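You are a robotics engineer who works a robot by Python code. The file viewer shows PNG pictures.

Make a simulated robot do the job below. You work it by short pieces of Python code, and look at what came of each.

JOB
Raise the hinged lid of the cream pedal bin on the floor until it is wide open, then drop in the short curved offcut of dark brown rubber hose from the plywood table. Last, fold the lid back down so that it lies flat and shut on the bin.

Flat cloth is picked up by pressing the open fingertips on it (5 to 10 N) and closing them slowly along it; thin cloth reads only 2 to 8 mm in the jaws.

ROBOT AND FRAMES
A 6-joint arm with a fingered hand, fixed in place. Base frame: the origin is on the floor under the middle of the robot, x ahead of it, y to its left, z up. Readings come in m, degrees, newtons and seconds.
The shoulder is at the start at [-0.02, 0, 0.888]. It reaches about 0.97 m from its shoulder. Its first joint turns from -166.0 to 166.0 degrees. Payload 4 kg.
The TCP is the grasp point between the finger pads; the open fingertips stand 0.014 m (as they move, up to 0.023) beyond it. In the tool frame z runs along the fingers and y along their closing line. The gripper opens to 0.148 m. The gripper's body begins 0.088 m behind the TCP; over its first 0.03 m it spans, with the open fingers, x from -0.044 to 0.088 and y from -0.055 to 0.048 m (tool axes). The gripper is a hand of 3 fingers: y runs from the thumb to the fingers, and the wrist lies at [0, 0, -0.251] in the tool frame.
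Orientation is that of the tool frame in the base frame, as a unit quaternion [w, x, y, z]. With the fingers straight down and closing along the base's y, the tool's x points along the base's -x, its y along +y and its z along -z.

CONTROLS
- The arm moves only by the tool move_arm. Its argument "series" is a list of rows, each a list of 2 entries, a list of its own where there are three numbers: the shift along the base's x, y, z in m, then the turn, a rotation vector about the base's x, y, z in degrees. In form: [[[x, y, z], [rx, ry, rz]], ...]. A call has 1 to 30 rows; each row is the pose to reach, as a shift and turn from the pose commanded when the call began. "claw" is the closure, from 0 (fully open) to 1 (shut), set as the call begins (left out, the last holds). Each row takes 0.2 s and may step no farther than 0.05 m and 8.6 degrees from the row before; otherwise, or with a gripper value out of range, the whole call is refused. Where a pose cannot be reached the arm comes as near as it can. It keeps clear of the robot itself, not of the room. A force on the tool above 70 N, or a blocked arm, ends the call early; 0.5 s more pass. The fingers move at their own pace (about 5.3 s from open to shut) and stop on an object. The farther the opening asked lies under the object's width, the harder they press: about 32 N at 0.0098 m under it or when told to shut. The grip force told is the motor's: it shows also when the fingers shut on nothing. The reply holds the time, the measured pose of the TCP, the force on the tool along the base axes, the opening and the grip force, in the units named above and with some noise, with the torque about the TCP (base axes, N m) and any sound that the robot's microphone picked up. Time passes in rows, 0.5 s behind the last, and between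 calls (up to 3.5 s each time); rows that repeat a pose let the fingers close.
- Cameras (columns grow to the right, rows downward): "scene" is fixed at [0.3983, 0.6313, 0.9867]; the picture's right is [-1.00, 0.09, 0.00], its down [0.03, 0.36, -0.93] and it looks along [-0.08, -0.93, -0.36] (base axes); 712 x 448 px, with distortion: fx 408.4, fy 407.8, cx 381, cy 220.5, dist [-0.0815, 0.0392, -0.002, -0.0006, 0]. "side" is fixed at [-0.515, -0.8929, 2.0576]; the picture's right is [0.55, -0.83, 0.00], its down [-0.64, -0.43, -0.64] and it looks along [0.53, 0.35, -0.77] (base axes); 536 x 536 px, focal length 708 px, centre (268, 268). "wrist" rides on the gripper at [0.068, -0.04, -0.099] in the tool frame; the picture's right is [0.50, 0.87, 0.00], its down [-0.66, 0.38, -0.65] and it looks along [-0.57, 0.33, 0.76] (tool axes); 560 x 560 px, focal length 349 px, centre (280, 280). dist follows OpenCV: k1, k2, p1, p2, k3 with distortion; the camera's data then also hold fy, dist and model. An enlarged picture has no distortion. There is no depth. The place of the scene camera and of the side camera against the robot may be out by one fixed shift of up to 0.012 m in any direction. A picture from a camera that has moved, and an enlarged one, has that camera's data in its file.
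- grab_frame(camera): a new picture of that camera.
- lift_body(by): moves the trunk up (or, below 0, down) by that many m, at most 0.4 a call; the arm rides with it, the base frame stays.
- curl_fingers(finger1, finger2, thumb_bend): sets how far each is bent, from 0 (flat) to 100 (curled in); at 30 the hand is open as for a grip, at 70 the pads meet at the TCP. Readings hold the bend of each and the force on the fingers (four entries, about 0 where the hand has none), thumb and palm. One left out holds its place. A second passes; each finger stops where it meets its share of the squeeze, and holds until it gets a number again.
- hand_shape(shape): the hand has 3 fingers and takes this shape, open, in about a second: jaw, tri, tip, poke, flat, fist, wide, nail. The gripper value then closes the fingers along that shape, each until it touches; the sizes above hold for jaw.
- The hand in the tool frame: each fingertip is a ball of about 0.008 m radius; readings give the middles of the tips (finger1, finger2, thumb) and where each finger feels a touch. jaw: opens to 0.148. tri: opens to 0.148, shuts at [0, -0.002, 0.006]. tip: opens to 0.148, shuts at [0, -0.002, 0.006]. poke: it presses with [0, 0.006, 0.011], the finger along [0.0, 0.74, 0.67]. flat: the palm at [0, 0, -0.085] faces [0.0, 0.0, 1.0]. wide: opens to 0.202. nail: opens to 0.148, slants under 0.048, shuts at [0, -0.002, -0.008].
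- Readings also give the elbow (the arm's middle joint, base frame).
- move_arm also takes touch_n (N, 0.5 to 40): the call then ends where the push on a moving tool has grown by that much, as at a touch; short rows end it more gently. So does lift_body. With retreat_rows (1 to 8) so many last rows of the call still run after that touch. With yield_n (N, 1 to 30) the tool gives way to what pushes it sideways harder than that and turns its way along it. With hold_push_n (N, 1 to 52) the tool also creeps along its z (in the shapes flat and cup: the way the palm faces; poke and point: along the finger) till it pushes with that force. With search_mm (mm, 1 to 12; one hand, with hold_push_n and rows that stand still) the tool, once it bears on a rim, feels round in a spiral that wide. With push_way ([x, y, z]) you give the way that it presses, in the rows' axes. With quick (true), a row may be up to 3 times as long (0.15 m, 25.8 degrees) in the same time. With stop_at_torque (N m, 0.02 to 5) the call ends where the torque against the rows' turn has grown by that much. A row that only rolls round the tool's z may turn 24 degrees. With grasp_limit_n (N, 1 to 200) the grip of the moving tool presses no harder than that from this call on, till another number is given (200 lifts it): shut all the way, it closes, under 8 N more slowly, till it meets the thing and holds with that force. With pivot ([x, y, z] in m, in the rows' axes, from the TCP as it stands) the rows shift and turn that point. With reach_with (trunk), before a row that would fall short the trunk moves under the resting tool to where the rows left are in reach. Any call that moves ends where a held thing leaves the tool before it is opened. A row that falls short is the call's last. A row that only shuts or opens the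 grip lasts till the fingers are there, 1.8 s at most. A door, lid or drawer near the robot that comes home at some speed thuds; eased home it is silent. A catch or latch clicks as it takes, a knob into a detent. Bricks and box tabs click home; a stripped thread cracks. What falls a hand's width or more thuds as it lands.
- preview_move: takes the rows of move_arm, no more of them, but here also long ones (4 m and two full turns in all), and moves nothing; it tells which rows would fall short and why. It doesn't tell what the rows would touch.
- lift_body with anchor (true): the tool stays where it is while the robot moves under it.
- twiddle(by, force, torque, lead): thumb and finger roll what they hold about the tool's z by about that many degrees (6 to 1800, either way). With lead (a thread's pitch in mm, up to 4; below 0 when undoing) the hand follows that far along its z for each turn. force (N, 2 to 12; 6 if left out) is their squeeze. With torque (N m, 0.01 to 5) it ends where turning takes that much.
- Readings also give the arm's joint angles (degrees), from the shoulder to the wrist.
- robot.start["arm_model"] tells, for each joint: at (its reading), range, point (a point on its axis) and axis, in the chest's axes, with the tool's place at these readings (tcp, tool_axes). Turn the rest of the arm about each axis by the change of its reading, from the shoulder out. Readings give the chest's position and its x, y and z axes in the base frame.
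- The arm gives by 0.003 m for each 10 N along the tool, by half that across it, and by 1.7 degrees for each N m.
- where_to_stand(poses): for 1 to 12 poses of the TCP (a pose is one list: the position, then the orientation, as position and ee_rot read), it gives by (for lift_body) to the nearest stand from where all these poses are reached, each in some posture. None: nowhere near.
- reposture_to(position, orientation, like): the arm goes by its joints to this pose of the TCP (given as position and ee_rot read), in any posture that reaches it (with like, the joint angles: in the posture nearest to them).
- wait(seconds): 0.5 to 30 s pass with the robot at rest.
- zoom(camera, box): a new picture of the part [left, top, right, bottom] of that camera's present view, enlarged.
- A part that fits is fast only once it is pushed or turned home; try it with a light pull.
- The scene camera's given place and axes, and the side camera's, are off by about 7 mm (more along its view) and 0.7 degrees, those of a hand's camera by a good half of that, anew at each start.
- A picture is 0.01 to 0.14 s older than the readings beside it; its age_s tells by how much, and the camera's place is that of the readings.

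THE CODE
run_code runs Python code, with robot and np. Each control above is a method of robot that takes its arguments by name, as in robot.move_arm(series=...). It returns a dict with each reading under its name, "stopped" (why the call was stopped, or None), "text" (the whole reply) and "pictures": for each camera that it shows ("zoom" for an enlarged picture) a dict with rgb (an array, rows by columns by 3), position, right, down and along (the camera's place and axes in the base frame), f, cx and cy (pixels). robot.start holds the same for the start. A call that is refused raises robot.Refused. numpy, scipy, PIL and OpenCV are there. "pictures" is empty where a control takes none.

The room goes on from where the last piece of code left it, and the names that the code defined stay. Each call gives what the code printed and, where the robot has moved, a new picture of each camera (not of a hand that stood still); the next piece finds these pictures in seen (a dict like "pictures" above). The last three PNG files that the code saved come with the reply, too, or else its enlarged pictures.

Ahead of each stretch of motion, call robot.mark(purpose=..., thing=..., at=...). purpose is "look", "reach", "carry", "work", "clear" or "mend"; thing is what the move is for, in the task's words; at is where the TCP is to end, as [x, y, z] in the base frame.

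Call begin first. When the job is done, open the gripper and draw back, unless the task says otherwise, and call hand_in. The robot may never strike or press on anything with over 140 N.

Request:
begin()

```text
The code runs in /workdir/runs/start0.
time_s: 0.0
position: [0.0314, -0.3444, 0.9657]
ee_rot: [0.001, 0.0, 1.0, 0.0]
wrist_force: [0.4, 0.1, 0.0]
moment: [-0.03, -0.05, 0.0]
grip_width: 0.148
grip_force: 0.1
shape: jaw
bend: [30.0, 30.0, 30.0]
finger forces: [0.0, 0.0, 0.0, 0.0, 0.0, 0.0]
fingertips: [[0.0709, 0.0417, 0.0057], [-0.0711, 0.0409, 0.0066], [0.0004, -0.0823, 0.0057]]
joint angles: [94.8, -5.7, 0.0, 109.5, 14.1, 77.7, 172.0]
elbow: [0.0694, -0.0005, 1.2525]
trunk travel left (down, up): [-0.044, 0.273]
chest position: [-0.0481, -0.0004, 0.8951]
chest axes: [[0.9713, 0.0002, -0.238], [-0.0002, 1.0, 0.0], [0.238, 0.0, 0.9713]]
at 0 s; pictures: scene, wrist, side
```

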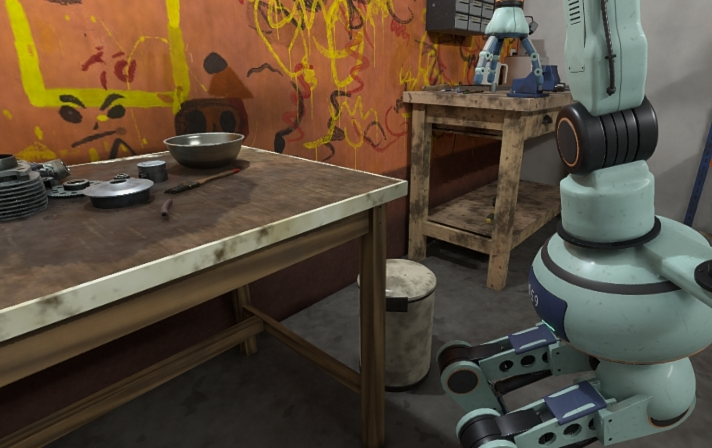

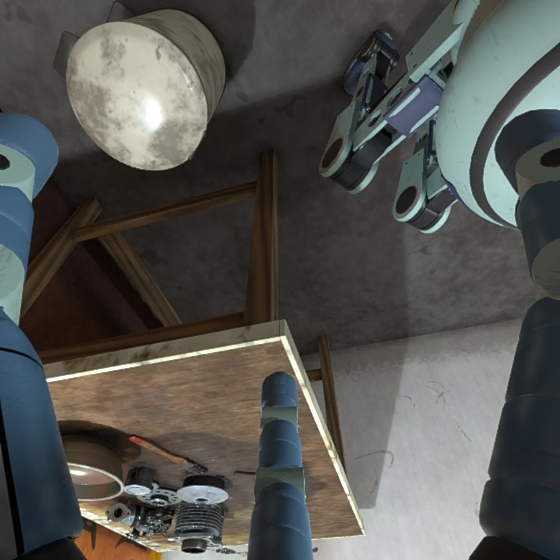

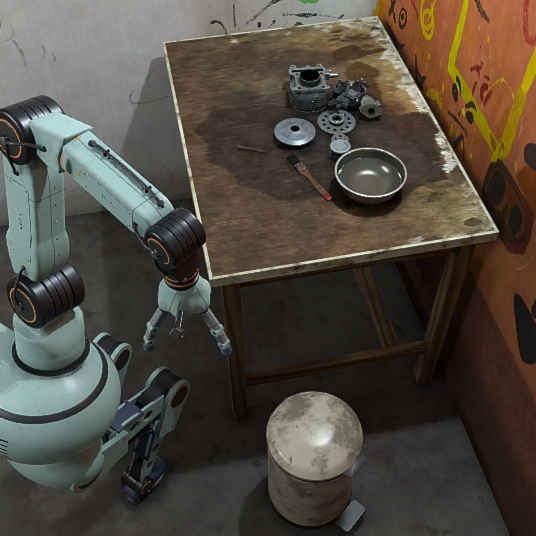

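```python
import json
s=robot.start
print(s.keys())
for k,v in s['pictures'].items():
    print(k,{a:b for a,b in v.items() if a!='rgb'})
print(s['arm_model'])
from PIL import Image
z=robot.zoom(camera='side',box=[240,380,390,530]); print(z['text'])
Z1=z['pictures']['zoom']; print({a:b for a,b in Z1.items() if a!='rgb'},Z1['rgb'].shape)
z=robot.zoom(camera='scene',box=[330,245,480,395]); Z2=z['pictures']['zoom']
z=robot.zoom(camera='wrist',box=[40,0,240,200]); Z3=z['pictures']['zoom']
```

```text
dict_keys(['stopped', 'text', 'time_s', 'position', 'ee_rot', 'wrist_force', 'moment', 'grip_width', 'grip_force', 'shape', 'bend', 'finger forces', 'fingertips', 'joint angles', 'elbow', 'trunk travel left (down, up)', 'chest position', 'chest axes', 'pictures', 'arm_model'])
scene {'position': array([0.3983, 0.6313, 0.9867]), 'right': array([-0.9962,  0.0876,  0.    ]), 'down': array([ 0.0315,  0.3581, -0.9331]), 'along': array([-0.0818, -0.9296, -0.3595]), 'f': 408.4, 'cx': 381.0, 'cy': 220.5, 'fy': 407.8, 'dist': array([-0.0815,  0.0392, -0.002 , -0.0006,  0.    ]), 'model': 'radial', 'age_s': 0.08}
wrist {'position': array([-0.0355, -0.3842,  1.065 ]), 'right': array([-0.5001,  0.866 ,  0.0011]), 'down': array([0.6551, 0.3776, 0.6545]), 'along': array([ 0.5664,  0.328 , -0.7561]), 'f': 349.4, 'cx': 280.0, 'cy': 280.0, 'age_s': 0.051}
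side {'position': array([-0.515 , -0.8929,  2.0576]), 'right': array([ 0.5508, -0.8346,  0.    ]), 'down': array([-0.6441, -0.4251, -0.636 ]), 'along': array([ 0.5308,  0.3503, -0.7717]), 'f': 708.5, 'cx': 268.0, 'cy': 268.0, 'age_s': 0.09}
{'at': [94.77, -5.68, 0.0, 109.54, 14.05, 77.68, 172.01], 'range': [[-164.0, 164.0], [-84.0, 118.0], [0.0, 0.0], [2.0, 147.0], [-164.0, 164.0], [-115.0, 115.0], [-172.0, 172.0]], 'point': [[0.03, 0.0, -0.1675], [0.03, 0.0, 0.0], [0.0309, 0.0111, 0.1118], [0.0299, -0.0008, 0.3763], [0.0202, -0.1168, 0.3867], [0.0013, -0.3442, 0.3305], [0.0179, -0.3442, 0.2625]], 'axis': [[0.0, 0.0, -1.0], [0.9965, -0.0832, 0.0], [0.0, 0.0, 0.0], [0.9965, -0.0832, 0.0], [-0.0808, -0.9675, -0.2395], [0.9619, -0.1386, 0.2357], [0.238, 0.0001, -0.9713]], 'slides': [False, False, False, False, False, False, False], 'tcp': [0.0609, -0.3442, 0.087], 'tool_axes': [[-0.9713, -0.0003, -0.238], [-0.0003, 1.0, 0.0], [0.238, 0.0001, -0.9713]]}
3.57 times; it has an f, cx and cy of its own
{'position': array([-0.515 , -0.8929,  2.0576]), 'right': array([ 0.5508, -0.8346,  0.    ]), 'down': array([-0.6441, -0.4251, -0.636 ]), 'along': array([ 0.5308,  0.3503, -0.7717]), 'f': 2531.7, 'cx': 100.1, 'cy': -400.2, 'age_s': 0.09} (536, 536, 3)
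at 0 s; pictures: 002_zoom.png, 003_zoom.png, 004_zoom.png
```

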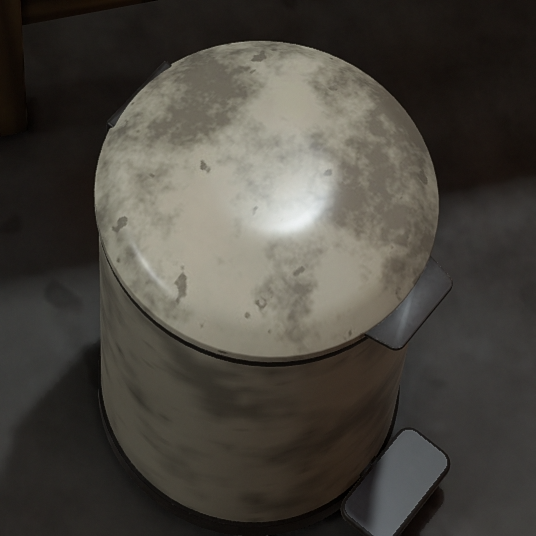

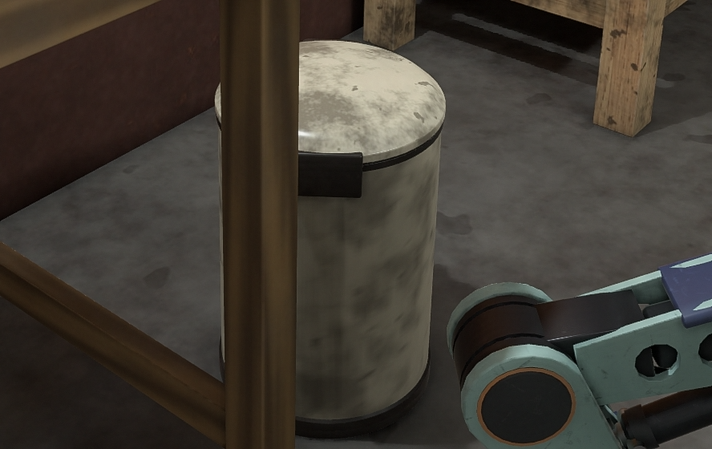

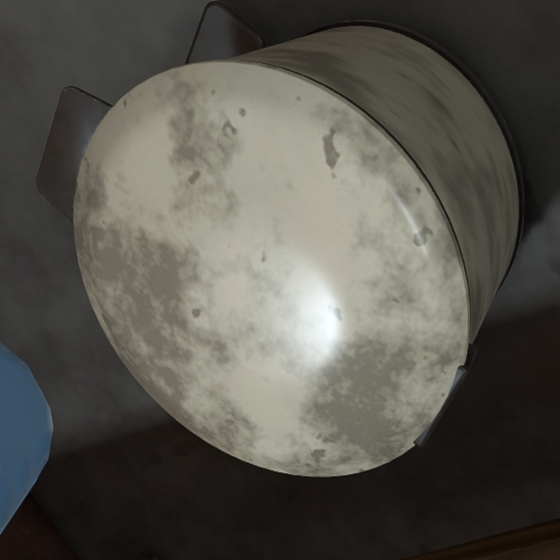

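```python
import cv2
from scipy.spatial.transform import Rotation as R
def ray(c,u,v):
    if 'dist' in c and c.get('dist') is not None and np.any(c['dist']):
        K=np.array([[c['f'],0,c['cx']],[0,c.get('fy',c['f']),c['cy']],[0,0,1]])
        x,y=cv2.undistortPoints(np.array([[[u,v]]],float),K,np.array(c['dist']))[0,0]
    else:
        x=(u-c['cx'])/c['f'];y=(v-c['cy'])/c.get('fy',c['f'])
    d=np.array(c['along'])+x*np.array(c['right'])+y*np.array(c['down'])
    return np.array(c['position']),d/np.linalg.norm(d)
def proj(c,P):
    P=np.atleast_2d(P)-c['position']
    z=P@c['along'];x=P@c['right']/z;y=P@c['down']/z
    if 'dist' in c and c.get('dist') is not None and np.any(c['dist']):
        k1,k2,p1,p2,k3=c['dist'];r2=x*x+y*y;g=1+k1*r2+k2*r2*r2+k3*r2**3
        x,y=x*g+2*p1*x*y+p2*(r2+2*x*x),y*g+p1*(r2+2*y*y)+2*p2*x*y
    return np.c_[c['cx']+c['f']*x,c['cy']+c.get('fy',c['f'])*y]
def tri(*obs):
    A=np.zeros((3,3));b=np.zeros(3);rs=[ray(*o) for o in obs]
    for o,d in rs:
        M=np.eye(3)-np.outer(d,d);A+=M;b+=M@o
    P=np.linalg.solve(A,b)
    return P.round(4),[round(float(np.linalg.norm(np.cross(P-o,d))),4) for o,d in rs]
def onz(c,u,v,z):
    o,d=ray(c,u,v);return (o+d*(z-o[2])/d[2]).round(4)
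print('spot a',tri((Z1,181,285),(Z3,331,148),(Z2,418,116)))
print('spot a',tri((Z1,181,285),(Z3,331,148)))
print('spot b',tri((Z1,121,224),(Z3,421,237)),tri((Z1,121,224),(Z3,421,237),(Z2,418,116)))
print('spot c',tri((Z1,204,165),(Z3,337,314)),tri((Z1,204,165),(Z3,337,314),(Z2,354,88)))
print('spot d',tri((Z1,298,270),(Z3,194,178)))
print('spot e',tri((Z1,255,210),(Z3,264,256)))
print('spot f',tri((Z1,328,173),(Z3,196,313)))
print('tab1',tri((Z1,401,350),(Z3,68,85)))
print('tab2',tri((Z1,454,284),(Z3,35,187)))
print('hinge1',tri((Z1,108,124),(Z3,470,372)))
print('hinge2',tri((Z1,166,61),(Z3,422,447)))
z=robot.zoom(camera='side',box=[220,115,290,185]); Z4=z['pictures']['zoom']
z=robot.zoom(camera='scene',box=[125,175,215,235]); Z5=z['pictures']['zoom']
z=robot.zoom(camera='side',box=[325,430,385,490]); Z6=z['pictures']['zoom']
```

```text
spot a (array([ 0.1602, -0.5131,  0.3248]), [0.011, 0.0084, 0.0139])
spot a (array([ 0.1559, -0.5165,  0.3573]), [0.0029, 0.0029])
spot b (array([ 0.1773, -0.4524,  0.3452]), [0.0021, 0.0021]) (array([ 0.1698, -0.4518,  0.3546]), [0.0067, 0.0027, 0.0085])
spot c (array([ 0.2432, -0.4827,  0.363 ]), [0.0014, 0.0014]) (array([ 0.2338, -0.482 ,  0.3747]), [0.0065, 0.0034, 0.0087])
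spot d (array([ 0.2094, -0.5824,  0.3662]), [0.0013, 0.0013])
spot e (array([ 0.2309, -0.5334,  0.3679]), [0.0016, 0.0016])
spot f (array([ 0.286 , -0.5629,  0.3688]), [0.0004, 0.0004])
tab1 (array([ 0.2092, -0.6683,  0.3365]), [0.0023, 0.0023])
tab2 (array([ 0.2739, -0.6767,  0.3399]), [0.0006, 0.0006])
hinge1 (array([ 0.253 , -0.3917,  0.3146]), [0.002, 0.002])
hinge2 (array([ 0.3204, -0.4019,  0.3219]), [0.0011, 0.0011])
at 0 s; pictures: 005_zoom.png, 006_zoom.png, 007_zoom.png
```

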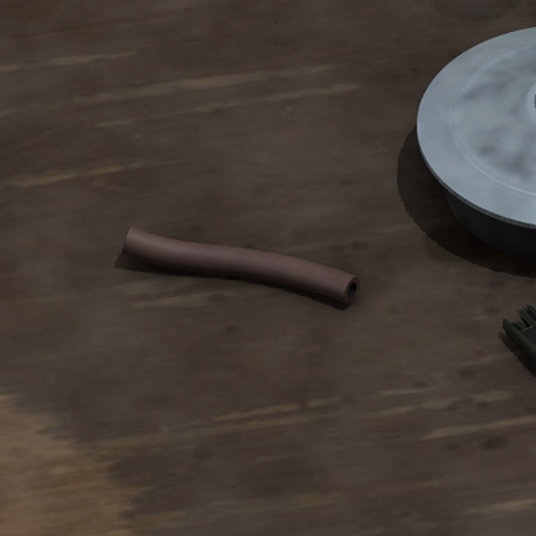

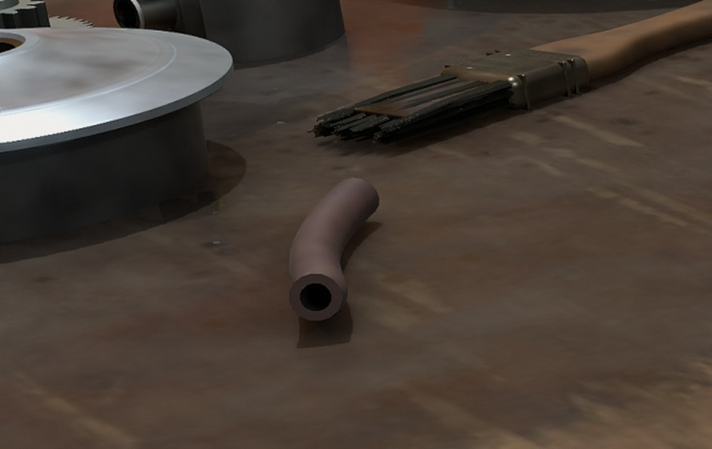

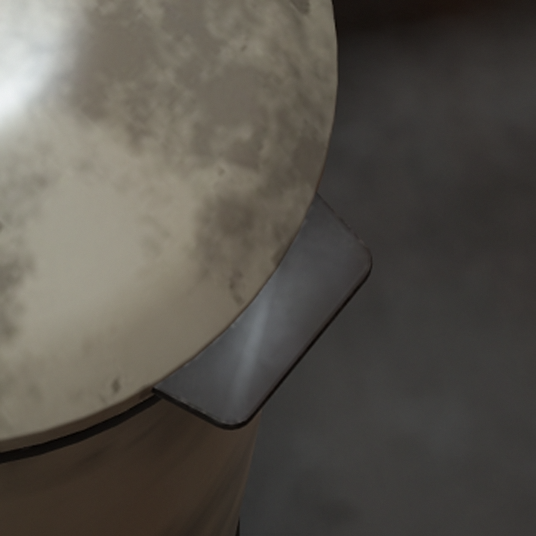

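```python
def Z(cam,box):
    return robot.zoom(camera=cam,box=box)['pictures']['zoom']
def save(name,*cs):
    h=max(c['rgb'].shape[0] for c in cs)
    ims=[np.pad(c['rgb'],((0,h-c['rgb'].shape[0]),(0,0),(0,0))) for c in cs]
    Image.fromarray(np.hstack(ims).astype(np.uint8)).save(name)
H1=Z('side',[135,265,240,370]);H2=Z('scene',[460,20,580,100])
print(s['fingertips'])
q=s['ee_rot'];Rm=R.from_quat([q[1],q[2],q[3],q[0]]).as_matrix()
tips=np.array(s['position'])+np.array(s['fingertips'])@Rm.T
print(tips)
for n,c in (('h1.png',H1),('h2.png',H2)):
    im=c['rgb'].copy()
    for p in proj(c,tips):
        print(p);cv2.circle(im,(int(p[0]),int(p[1])),3,(255,0,0),-1)
    Image.fromarray(im).save(n)
```

```text
[[0.0709, 0.0417, 0.0057], [-0.0711, 0.0409, 0.0066], [0.0004, -0.0823, 0.0057]]
[[-0.03948846 -0.3027      0.95985821]
 [ 0.10251306 -0.3035      0.95924221]
 [ 0.0310114  -0.4267      0.95999921]]
[ 40.22618516 405.67897984]
[281.61722696 146.85278603]
[433.13242101 427.58542588]
[439.80561405 328.344531  ]
[110.98951106 330.72296749]
[178.8736824  320.74492097]
at 0 s; pictures: h1.png, h2.png
```

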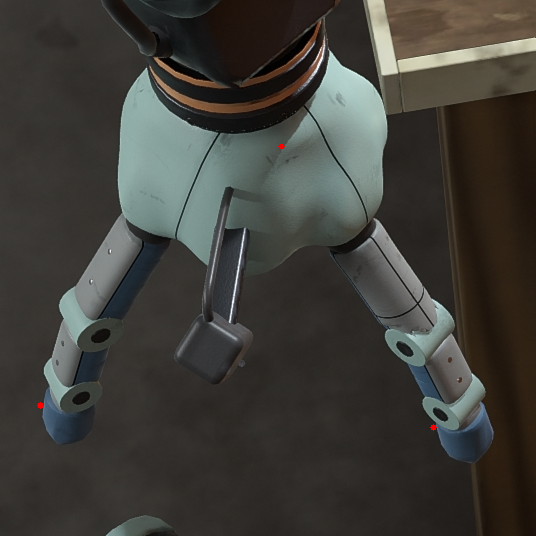

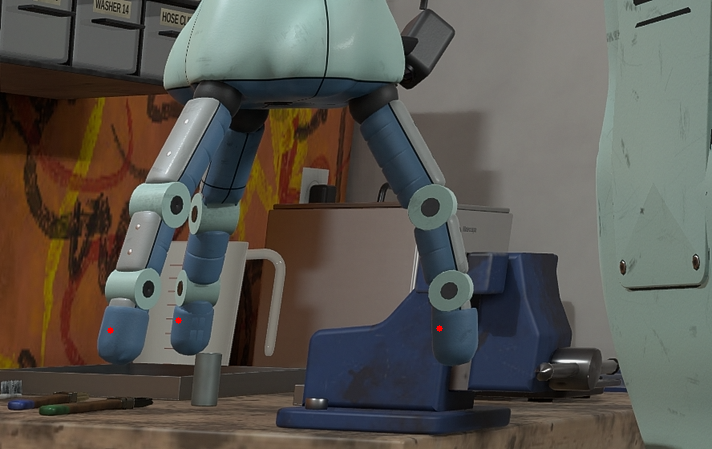

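```python
T1=Z('side',[190,255,250,315]);T2=Z('scene',[370,165,430,205]);T3=Z('wrist',[255,305,315,365])
save('t.png',T1,T2,T3)
W1=Z('wrist',[170,445,270,545]); 
L1=Z('side',[215,390,275,450]);L3=Z('wrist',[240,130,300,190])
save('l.png',L1,L3,W1)
B2=Z('scene',[375,255,445,315])
save('b2.png',B2)
```

```text
at 0 s; pictures: t.png, l.png, b2.png
```

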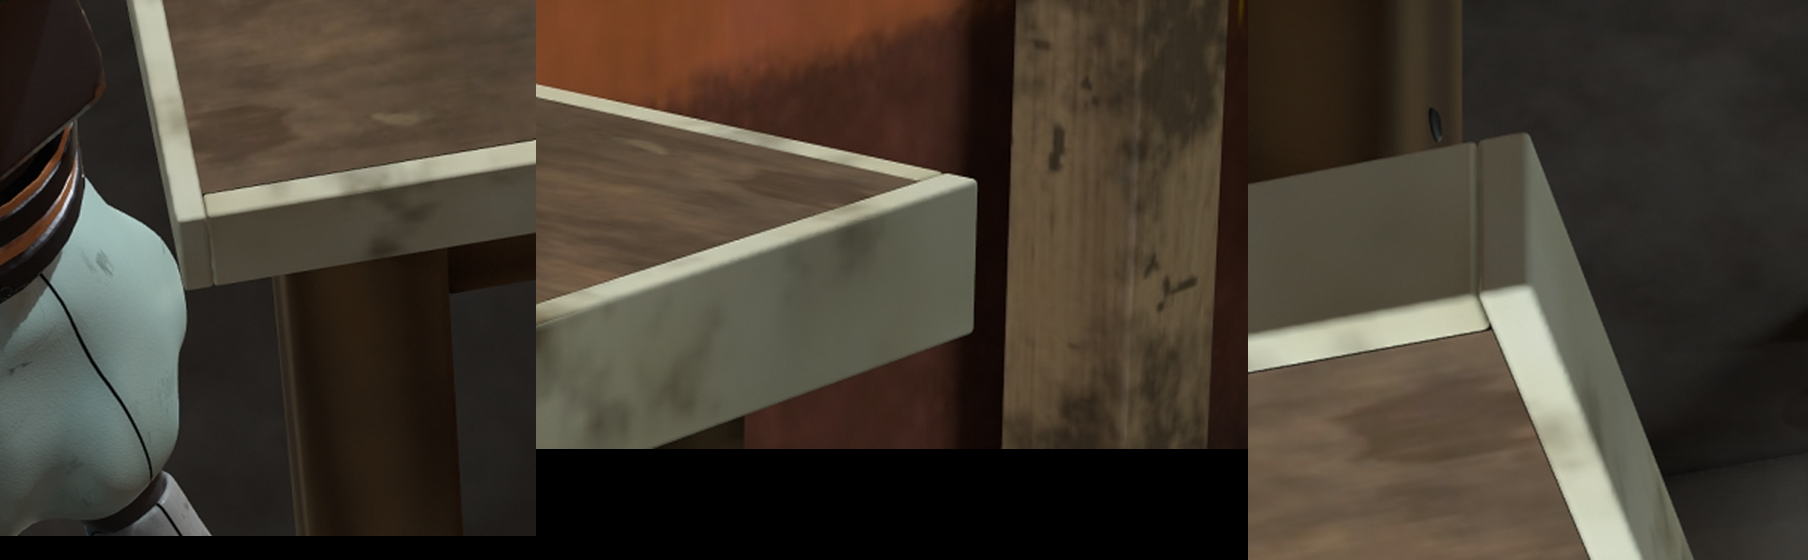

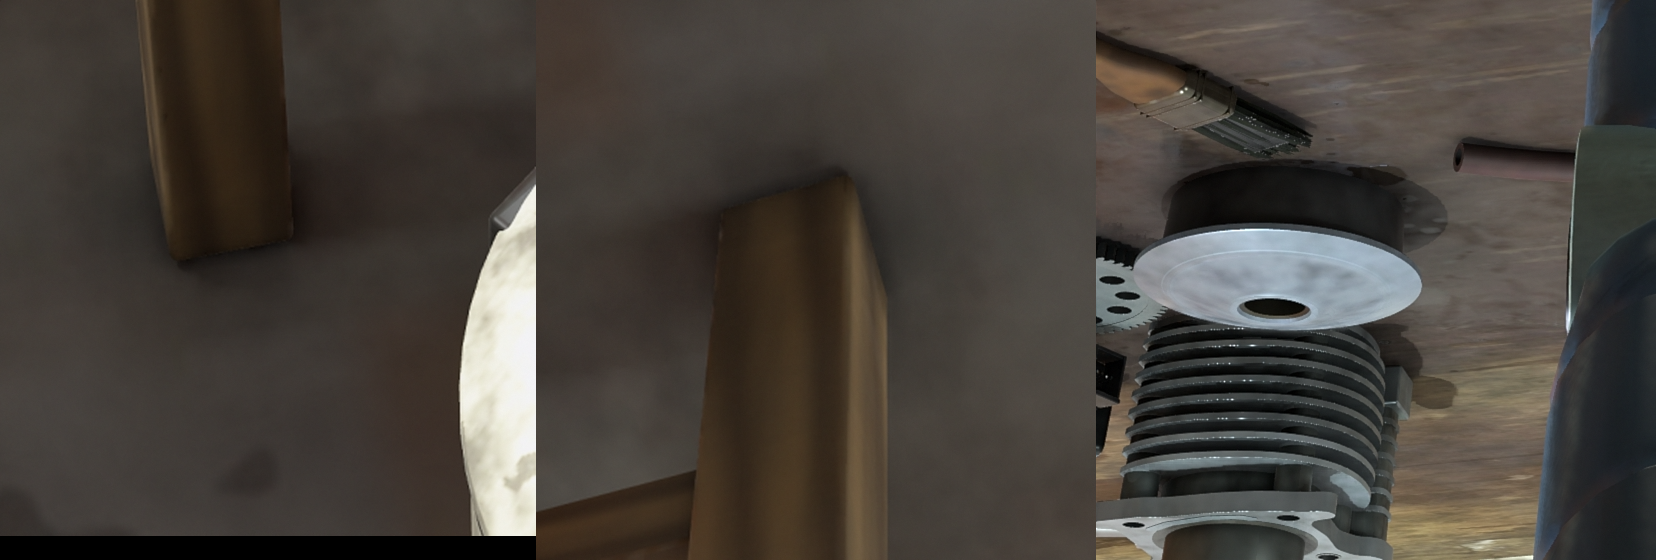

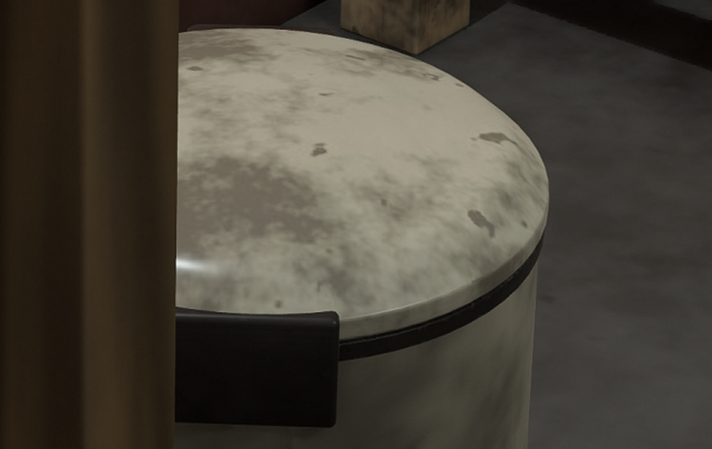

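```python
from scipy.optimize import least_squares
# cam ids 0 side,1 scene,2 wrist
obs={
'tcorner_in':[(0,T1,204,194),(1,T2,926-536,178),(2,T3,1491-1248,329)],
'tcorner_top':[(0,T1,179,221),(1,T2,976-536,181),(2,T3,1530-1248,286)],
'tcorner_bot':[(0,T1,187,290),(1,T2,973-536,332),(2,T3,1528-1248,132)],
'foot1':[(0,L1,176,262),(2,L3,848-536,172)],
'foot2':[(0,L1,294,238),(2,L3,721-536,211)],
'a':[(0,Z1,181,285),(2,Z3,331,148),(1,B2,492,137)],
'b':[(0,Z1,121,224),(2,Z3,421,237),(1,B2,479,218)],
'c':[(0,Z1,204,165),(2,Z3,337,314),(1,B2,319,150)],
'd':[(0,Z1,298,270),(2,Z3,194,178)],
'e':[(0,Z1,255,210),(2,Z3,264,256),(1,B2,325,94)],
'f':[(0,Z1,328,173),(2,Z3,196,313),(1,B2,195,68)],
'tab1':[(0,Z1,401,350),(2,Z3,68,85)],
'tab2':[(0,Z1,454,284),(2,Z3,35,187)],
'hinge1':[(0,Z1,108,123),(1,B2,338,319)],
'hoseA':[(0,Z4,352,289),(2,W1,1459-1096,156),(1,Z5,358,198)],
'hoseB':[(0,Z4,131,242),(1,Z5,316,297)],
'f1':[(0,H1,69,424),(1,H2,455,347)],
'f2':[(1,H2,119,345)],
'th':[(0,H1,467,442),(1,H2,190,337)],
}
names=list(obs)
P0=np.array([tri(*[o[1:] for o in obs[n]])[0] for n in names])
def corr(c,p):
    Rr=R.from_rotvec(p[3:]).as_matrix();d=dict(c)
    d['position']=c['position']+p[:3]
    for k in('right','down','along'):d[k]=Rr@c[k]
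    return d
def res(x):
    cp=x[:18].reshape(3,6);P=dict(zip(names,x[18:].reshape(-1,3)));r=[]
    for n in names:
        for ci,c,u,v in obs[n]:
            sg=4 if n in('f1','f2','th','hinge1','hoseA','hoseB') else 2
            r+=list((proj(corr(c,cp[ci]),P[n])[0]-[u,v])/sg)
    for ci,(sp,sr) in enumerate(((.009,.6),(.009,.6),(.003,.35))):
        r+=list(cp[ci,:3]/sp)+list(cp[ci,3:]/np.radians(sr))
    for n,t in zip(('f1','f2','th'),tips): r+=list((P[n]-t)/.002)
    r+=[P['foot1'][2]/.002,P['foot2'][2]/.002]
    return np.array(r)
so=least_squares(res,np.r_[np.zeros(18),P0.ravel()],x_scale=.01)
CP=so.x[:18].reshape(3,6);PP=dict(zip(names,so.x[18:].reshape(-1,3)))
np.set_printoptions(precision=4,suppress=True,linewidth=150)
print(so.cost,CP[:,:3],np.degrees(CP[:,3:]))
for n in names:print(n,PP[n])
print(so.fun.round(1))
```

```text
6.654465398978546 [[-0.0013  0.0044  0.0035]
 [-0.0012 -0.0033 -0.0026]
 [ 0.0002  0.0011 -0.003 ]] [[ 0.3187  0.0907  0.0328]
 [-0.5238  0.1735  0.2989]
 [ 0.3254 -0.0641 -0.0078]]
tcorner_in [ 0.2823 -0.1962  0.7622]
tcorner_top [ 0.2725 -0.1956  0.7612]
tcorner_bot [ 0.2724 -0.1955  0.7318]
foot1 [ 0.315  -0.1973  0.0001]
foot2 [ 0.3467 -0.2271 -0.0002]
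a [ 0.1498 -0.5067  0.3736]
b [ 0.1677 -0.444   0.3702]
c [ 0.2306 -0.4734  0.3887]
d [ 0.2011 -0.5708  0.384 ]
e [ 0.2208 -0.5228  0.3889]
f [ 0.2745 -0.5516  0.3892]
tab1 [ 0.202  -0.6555  0.3509]
tab2 [ 0.2658 -0.6637  0.3545]
hinge1 [ 0.2339 -0.3885  0.3596]
hoseA [ 0.7079 -0.0641  0.7695]
hoseB [0.6844 0.0152 0.7726]
f1 [-0.0404 -0.3024  0.9598]
f2 [ 0.1032 -0.3037  0.96  ]
th [ 0.0313 -0.4273  0.9606]
[-0.3  0.4 -0.7 -0.5  0.3 -0.3  0.4 -0.3  0.4  0.3 -0.1  0.1 -0.1 -0.3  0.3  0.2 -0.3  0.1 -0.1  0.2 -0.1  0.2  0.1 -0.3  0.1 -0.3  0.6  0.6 -0.2
  1.1  0.8  0.1  0.4 -0.3  0.1 -0.1  0.2  0.1 -0.3  0.1  0.2 -0.4 -0.4 -0.2  0.2 -0.2  0.1 -0.2 -0.1  0.1  0.   0.  -0.1 -0.  -0.2 -0.1  0.4 -0.6
 -0.5 -0.2 -0.4  0.5 -0.3  0.4  0.2 -0.2  0.1 -0.2 -0.   0.  -0.  -0.  -0.1  0.5 -0.1  0.4 -0.1  0.   0.1 -0.3  0.1  0.1  0.1 -0.1 -0.2  0.   0.3
  0.3 -0.4  0.1 -0.2  0.2 -0.1  0.5  0.4  0.5  0.2  0.1 -0.1 -0.4 -0.3 -0.9  0.3  0.5  0.1  0.4 -1.   0.9 -0.2 -0.  -0.5  0.2 -0.   0.3 -0.1  0.4
  0.1 -0.3  0.3  0.  -0.1]
at 0 s; pictures: none, as the robot has not moved
```

```python
cZ1=corr(Z1,CP[0]);cZ2=corr(Z2,CP[1]);cZ3=corr(Z3,CP[2]);cB2=corr(B2,CP[1]);cZ6=corr(Z6,CP[0])
# lower edge of the lid
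pts=[(cZ1,103,243),(cZ1,130,292),(cZ1,180,338),(cZ1,270,362),(cZ1,330,353),(cZ6,0,449),(cZ6,100,415),(cZ6,150,391),(cB2,345,342),(cB2,440,318),(cB2,510,277),(cB2,543,230),(cZ3,330,89),(cZ3,400,151),(cZ3,455,242)]
def rr(x):
    return [np.hypot(*(ray(c,u,v)[0]+ray(c,u,v)[1]*(x[2]-c['position'][2])/ray(c,u,v)[1][2]-x[:3])[:2])-x[3] for c,u,v in pts]
so2=least_squares(rr,[.25,-.52,.35,.12]);print(so2.x,so2.fun)
C=so2.x
for z in(0.35,0.354):
    print([onz(cZ6,u,v,z) for u,v in((152,388),(236,432),(378,262),(318,193))])
    print([onz(cZ3,u,v,z) for u,v in((112,104),(66,84),(34,187),(73,220))])
print([onz(cZ1,u,v,.36) for u,v in((107,122),(166,60),(171,66),(113,126))])
print([onz(cZ3,u,v,.36) for u,v in((467,371),(421,447),(414,442),(459,367))])
th=np.linspace(0,2*np.pi,90)
out=[]
for c in(cZ1,cB2,cZ3):
    im=c['rgb'].copy()
    for z in (C[2],0):
        for p in proj(c,np.c_[C[0]+C[3]*np.cos(th),C[1]+C[3]*np.sin(th),z+0*th]):cv2.circle(im,(int(p[0]),int(p[1])),1,(255,0,0),-1)
    out.append({'rgb':im})
save('o.png',*out)
HG=Z('wrist',[175,115,225,165]);HG2=Z('side',[262,388,302,428]);TB=Z('wrist',[45,25,105,85])
save('hg.png',HG,HG2,TB)
```

```text
[ 0.2499 -0.5156  0.3452  0.1223] [ 0.0007 -0.0007  0.0005  0.0002  0.0009 -0.0003 -0.0009 -0.      0.0002 -0.0001 -0.0001  0.0009  0.0005 -0.0016 -0.0002]
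[array([ 0.1996, -0.6282,  0.35  ]), array([ 0.2013, -0.6544,  0.35  ]), array([ 0.2681, -0.6636,  0.35  ]), array([ 0.2772, -0.639 ,  0.35  ])]
[array([ 0.1985, -0.6314,  0.35  ]), array([ 0.2018, -0.6567,  0.35  ]), array([ 0.2683, -0.6663,  0.35  ]), array([ 0.2757, -0.6423,  0.35  ])]
[array([ 0.1979, -0.6288,  0.354 ]), array([ 0.1996, -0.6549,  0.354 ]), array([ 0.2662, -0.6641,  0.354 ]), array([ 0.2754, -0.6396,  0.354 ])]
[array([ 0.1972, -0.63  ,  0.354 ]), array([ 0.2005, -0.6552,  0.354 ]), array([ 0.2666, -0.6647,  0.354 ]), array([ 0.2739, -0.6408,  0.354 ])]
[array([ 0.234 , -0.3876,  0.36  ]), array([ 0.302 , -0.3963,  0.36  ]), array([ 0.2998, -0.4023,  0.36  ]), array([ 0.2336, -0.3932,  0.36  ])]
[array([ 0.2339, -0.3879,  0.36  ]), array([ 0.301 , -0.3965,  0.36  ]), array([ 0.3   , -0.4022,  0.36  ]), array([ 0.2341, -0.3937,  0.36  ])]
at 0 s; pictures: o.png, hg.png
```

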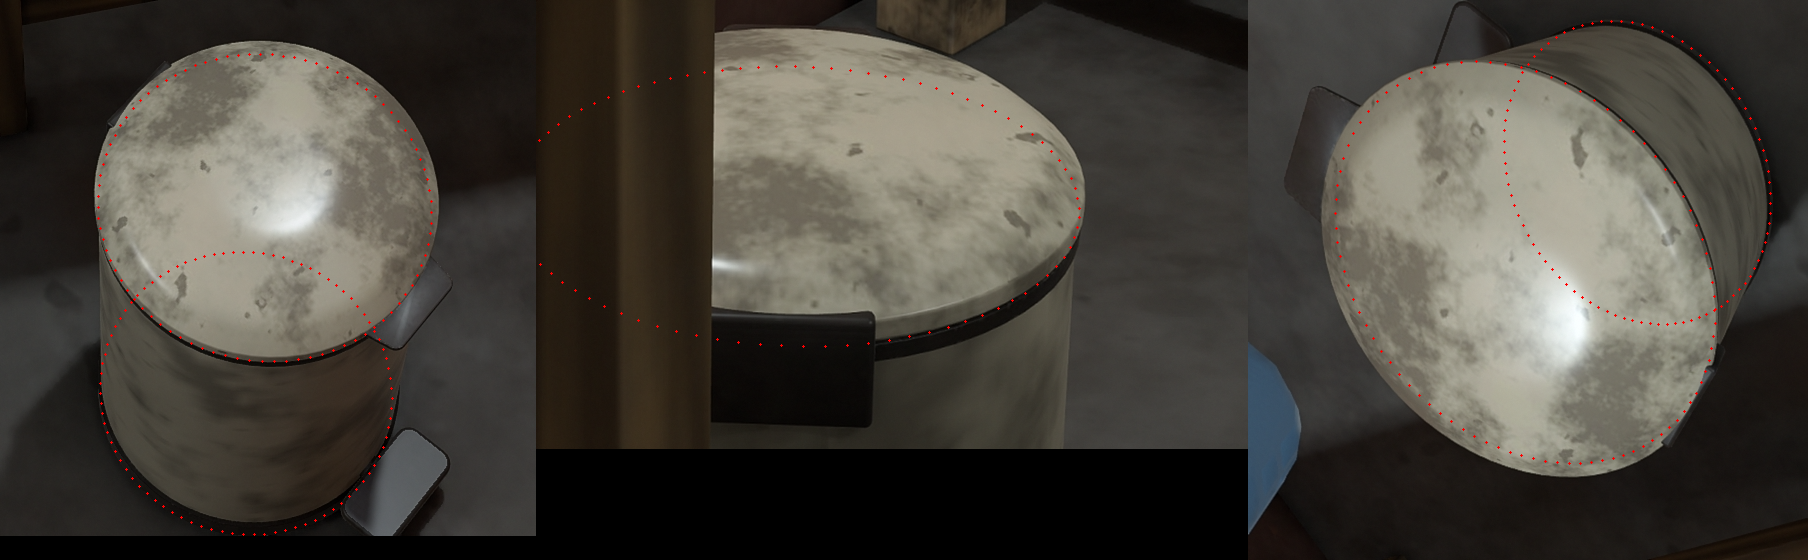

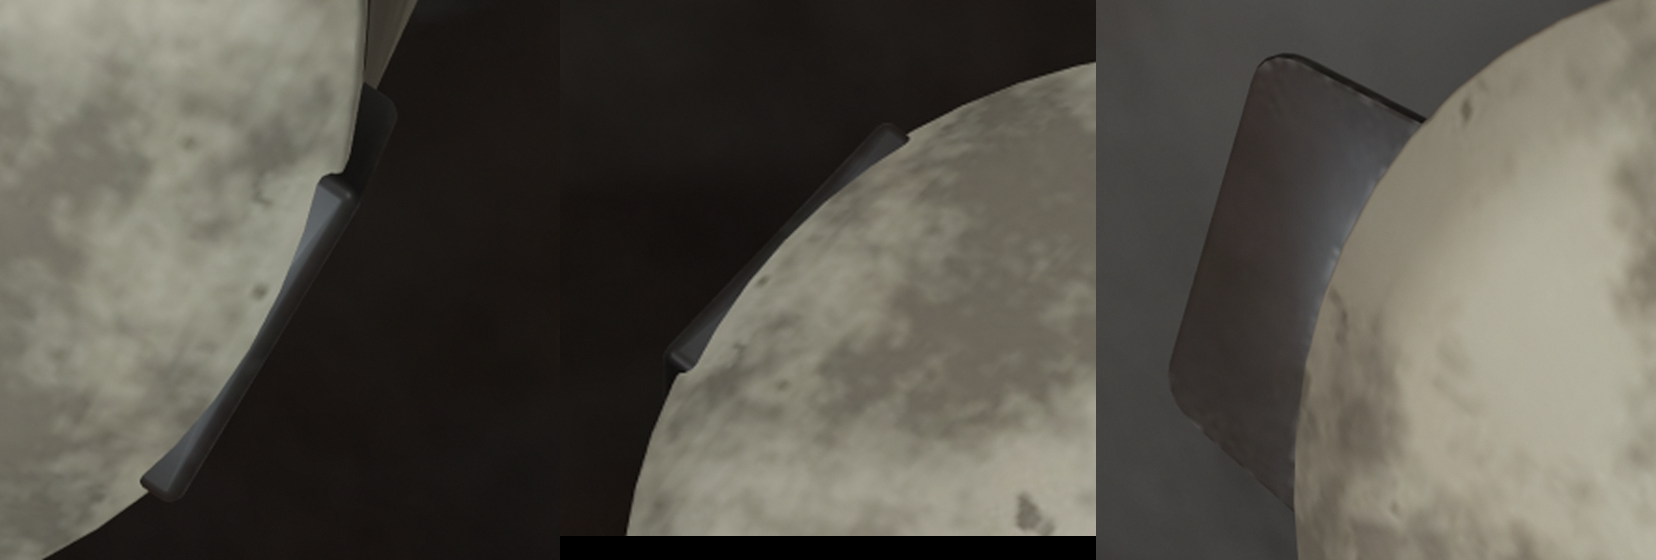

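```python
cH2=corr(H2,CP[1]);cH1=corr(H1,CP[0])
p0=np.array(s['position'])
def onplane(c,u,v,p,n):
    o,d=ray(c,u,v);return o+d*((p-o)@n)/(d@n)
e=Rm@np.array([.866,.5,0]);nn=np.cross(e,[0,0,1])
for u,v in((372,98),(433,206),(451,291),(455,347)):
    P=onplane(cH2,u,v,p0,nn)-p0;print('f1',P@e,-P[2])
e=Rm@np.array([-.866,.5,0]);nn=np.cross(e,[0,0,1])
for u,v in((215,97),(160,204),(132,289),(119,345)):
    P=onplane(cH2,u,v,p0,nn)-p0;print('f2',P@e,-P[2])
ang=np.radians(7.4)
A=np.array([np.cos(ang),-np.sin(ang),0]);F=np.array([-np.sin(ang),-np.cos(ang),0]);U=np.array([0,0,1.])
BC=np.array([.2505,-.5156,0])
def quat(M):
    q=R.from_matrix(M).as_quat();return [float(q[3]),float(q[0]),float(q[1]),float(q[2])]
def toM(q):return R.from_quat([q[1],q[2],q[3],q[0]]).as_matrix()
E1=np.array([.866,.5,0]);E2=np.array([-.866,.5,0]);E3=np.array([0,-1.,0])
def handR(az,tilt,roll):
    # in the shut lid's frame: finger1 is the lower finger
    az,tilt=np.radians([az,tilt])
    z=np.cos(tilt)*(np.sin(az)*A+np.cos(az)*F)-np.sin(tilt)*U
    d=-U+(U@z)*z;d/=np.linalg.norm(d)
    d=R.from_rotvec(z*np.radians(roll)).apply(d)
    e=E1/np.linalg.norm(E1)
    return np.c_[d,np.cross(z,d),z]@np.c_[e,np.cross([0,0,1],e),[0,0,1]].T
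for az in(75,80,85,90):
  for tilt in(25,35,45):
    M=handR(az,tilt,15)
    tip=BC-.02*A+.135*F+.337*U
    p=tip-M@(E1*.028+[0,0,.013])
    w=robot.where_to_stand(poses=[list(map(float,p))+quat(M)])
    print(az,tilt,p,np.linalg.norm(p-.251*M[:,2]-[-.02,0,.888]).round(3),w['text'])
print(M@E1,M@E2,M@E3)
```

```text
f1 0.03809221200942919 -0.0910205318692836
f1 0.06746241943180287 -0.04928704025574038
f1 0.07893582769992452 -0.016208175593470098
f1 0.08348317706372779 0.005910969739810534
f2 0.03908444795624585 -0.09081871504067252
f2 0.06651577169711662 -0.04951041936862266
f2 0.07895061984731484 -0.016713766924992934
f2 0.08395208251995984 0.005129746902947208
75 25 [ 0.2102 -0.6535  0.367 ] 0.703 by: None
75 35 [ 0.215  -0.6555  0.3666] 0.691 by: None
75 45 [ 0.2197 -0.6574  0.3653] 0.688 by: 0.0
80 25 [ 0.2108 -0.6537  0.367 ] 0.718 by: None
80 35 [ 0.2158 -0.6553  0.3666] 0.705 by: None
80 45 [ 0.2206 -0.6568  0.3653] 0.699 by: None
85 25 [ 0.2114 -0.6539  0.367 ] 0.734 by: None
85 35 [ 0.2165 -0.655   0.3666] 0.719 by: None
85 45 [ 0.2214 -0.6561  0.3653] 0.711 by: None
90 25 [ 0.212 -0.654  0.367] 0.75 by: None
90 35 [ 0.2172 -0.6547  0.3666] 0.734 by: None
90 45 [ 0.2222 -0.6554  0.3653] 0.724 by: None
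[-0.644   0.3446 -0.683 ] [0.5869 0.6368 0.5   ] [ 0.0571 -0.9814  0.183 ]
at 0 s; pictures: scene, wrist, side
```

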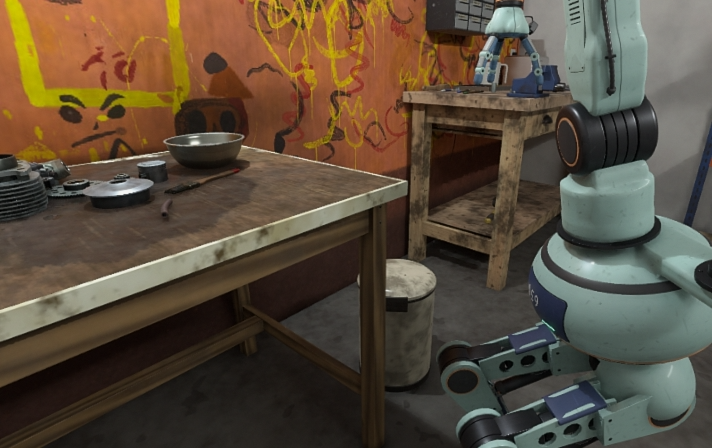

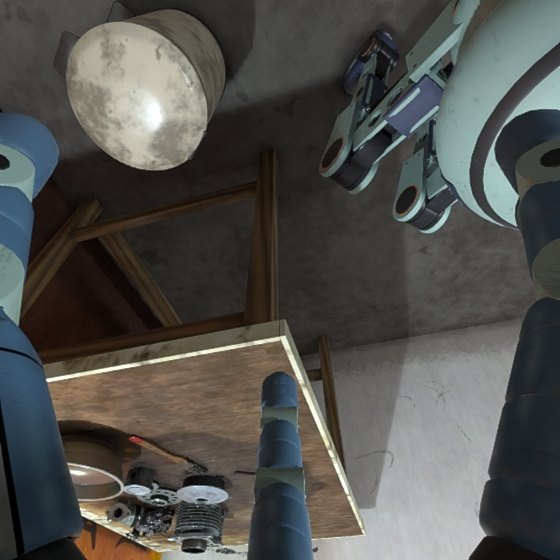

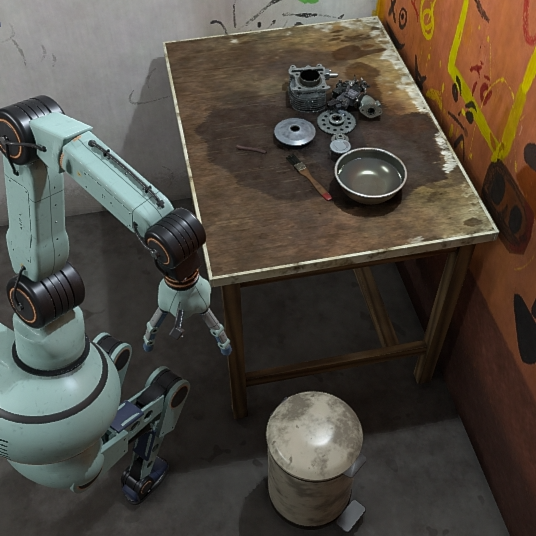

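```python
am=s['arm_model'];q0=np.array(am['at']);rng=np.array(am['range']);act=[0,1,3,4,5,6]
chest=(np.array(s['chest position']),np.array(s['chest axes']).T)
def fk(q,ch=None,pts=False):
    ch=ch or chest
    Rr=np.eye(3);t=np.zeros(3);J=[]
    for i in range(7):
        p=np.array(am['point'][i]);J.append(ch[0]+ch[1]@(Rr@p+t))
        if i==2:continue
        a=np.array(am['axis'][i]);Ri=R.from_rotvec(a/np.linalg.norm(a)*np.radians(q[i]-q0[i])).as_matrix()
        t=t+Rr@(p-Ri@p);Rr=Rr@Ri
    P=ch[0]+ch[1]@(Rr@np.array(am['tcp'])+t);M=ch[1]@Rr@np.array(am['tool_axes']).T
    return (P,M,np.array(J)) if pts else (P,M)
def ik(p,M,qi,ch=None):
    def f(x):
        q=np.zeros(7);q[act]=x;P,N=fk(q,ch)
        return np.r_[(P-p)*5,R.from_matrix(N@M.T).as_rotvec()]
    o=least_squares(f,np.array(qi)[act]);q=np.zeros(7);q[act]=o.x
    return q,np.linalg.norm(o.fun)
cmdP=np.array(s['position']);cmdM=toM(s['ee_rot'])
def rows(poses):
    return [[[float(x) for x in p-cmdP],[float(x) for x in R.from_matrix(M@cmdM.T).as_rotvec(degrees=True)]] for p,M in poses]
for az,tilt in((60,30),(65,35),(70,35),(75,35),(70,45),(75,45),(80,45),(85,45),(75,55),(80,55)):
    M=handR(az,tilt,15)
    tip=BC-.02*A+.135*F+.337*U
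    p=tip-M@(E1*.028+[0,0,.013])
    print(az,tilt,ik(p,M,[90,105,0,35,60,50,150])[0].round(0),ik(p,M,[90,105,0,35,-60,50,150])[0].round(0))
    print(robot.preview_move(series=rows([(p,M)]))['text'])
```

```text
60 30 [ 74.  95.   0.  62. 131.  54. 102.] [ 74.  95.   0.  62. 131.  54. 102.]
every row is in reach
fingertips at the last pose, as now bent (base frame): [[0.196, -0.616, 0.295], [0.273, -0.629, 0.413], [0.175, -0.726, 0.382]]
65 35 [ 75.  94.   0.  58. 120.  50. 109.] [ 75.  94.   0.  58. 120.  50. 109.]
every row is in reach
fingertips at the last pose, as now bent (base frame): [[0.19, -0.616, 0.298], [0.277, -0.627, 0.41], [0.185, -0.731, 0.38]]
70 35 [ 76.  96.   0.  53. 112.  52. 113.] [ 76.  96.   0.  53. 112.  52. 113.]
every row is in reach
fingertips at the last pose, as now bent (base frame): [[0.188, -0.618, 0.298], [0.275, -0.622, 0.41], [0.193, -0.734, 0.38]]
75 35 [ 77.  99.   0.  47. 104.  54. 117.] [ 77.  99.   0.  47. 104.  54. 117.]
every row is in reach
fingertips at the last pose, as now bent (base frame): [[0.185, -0.62, 0.298], [0.272, -0.616, 0.41], [0.2, -0.735, 0.38]]
70 45 [ 74.  92.   0.  54. 101.  42. 123.] [ 74.  92.   0.  54. 101.  42. 123.]
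every row is in reach
fingertips at the last pose, as now bent (base frame): [[0.182, -0.615, 0.305], [0.285, -0.627, 0.401], [0.199, -0.737, 0.376]]
75 45 [ 75.  94.   0.  49.  94.  45. 126.] [ 75.  94.   0.  49.  94.  45. 126.]
every row is in reach
fingertips at the last pose, as now bent (base frame): [[0.179, -0.618, 0.305], [0.283, -0.621, 0.401], [0.207, -0.738, 0.376]]
80 45 [ 76.  97.   0.  42.  87.  48. 130.] [ 76.  97.   0.  42.  87.  48. 130.]
every row is in reach
fingertips at the last pose, as now bent (base frame): [[0.177, -0.621, 0.305], [0.281, -0.615, 0.401], [0.215, -0.738, 0.376]]
85 45 [ 77. 100.   0.  34.  80.  52. 134.] [ 77. 100.   0.  34.  80.  52. 134.]
every row is in reach
fingertips at the last pose, as now bent (base frame): [[0.175, -0.624, 0.305], [0.278, -0.609, 0.401], [0.223, -0.737, 0.376]]
75 55 [ 73.  92.   0.  46.  78.  39. 143.] [ 73.  92.   0.  46.  78.  39. 143.]
every row is in reach
fingertips at the last pose, as now bent (base frame): [[0.175, -0.616, 0.312], [0.293, -0.625, 0.391], [0.213, -0.74, 0.37]]
80 55 [ 74.  94.   0.  41.  72.  43. 144.] [ 74.  94.   0.  41.  72.  43. 144.]
every row is in reach
fingertips at the last pose, as now bent (base frame): [[0.172, -0.619, 0.312], [0.291, -0.618, 0.391], [0.221, -0.74, 0.37]]
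at 0 s; pictures: scene, wrist, side
```

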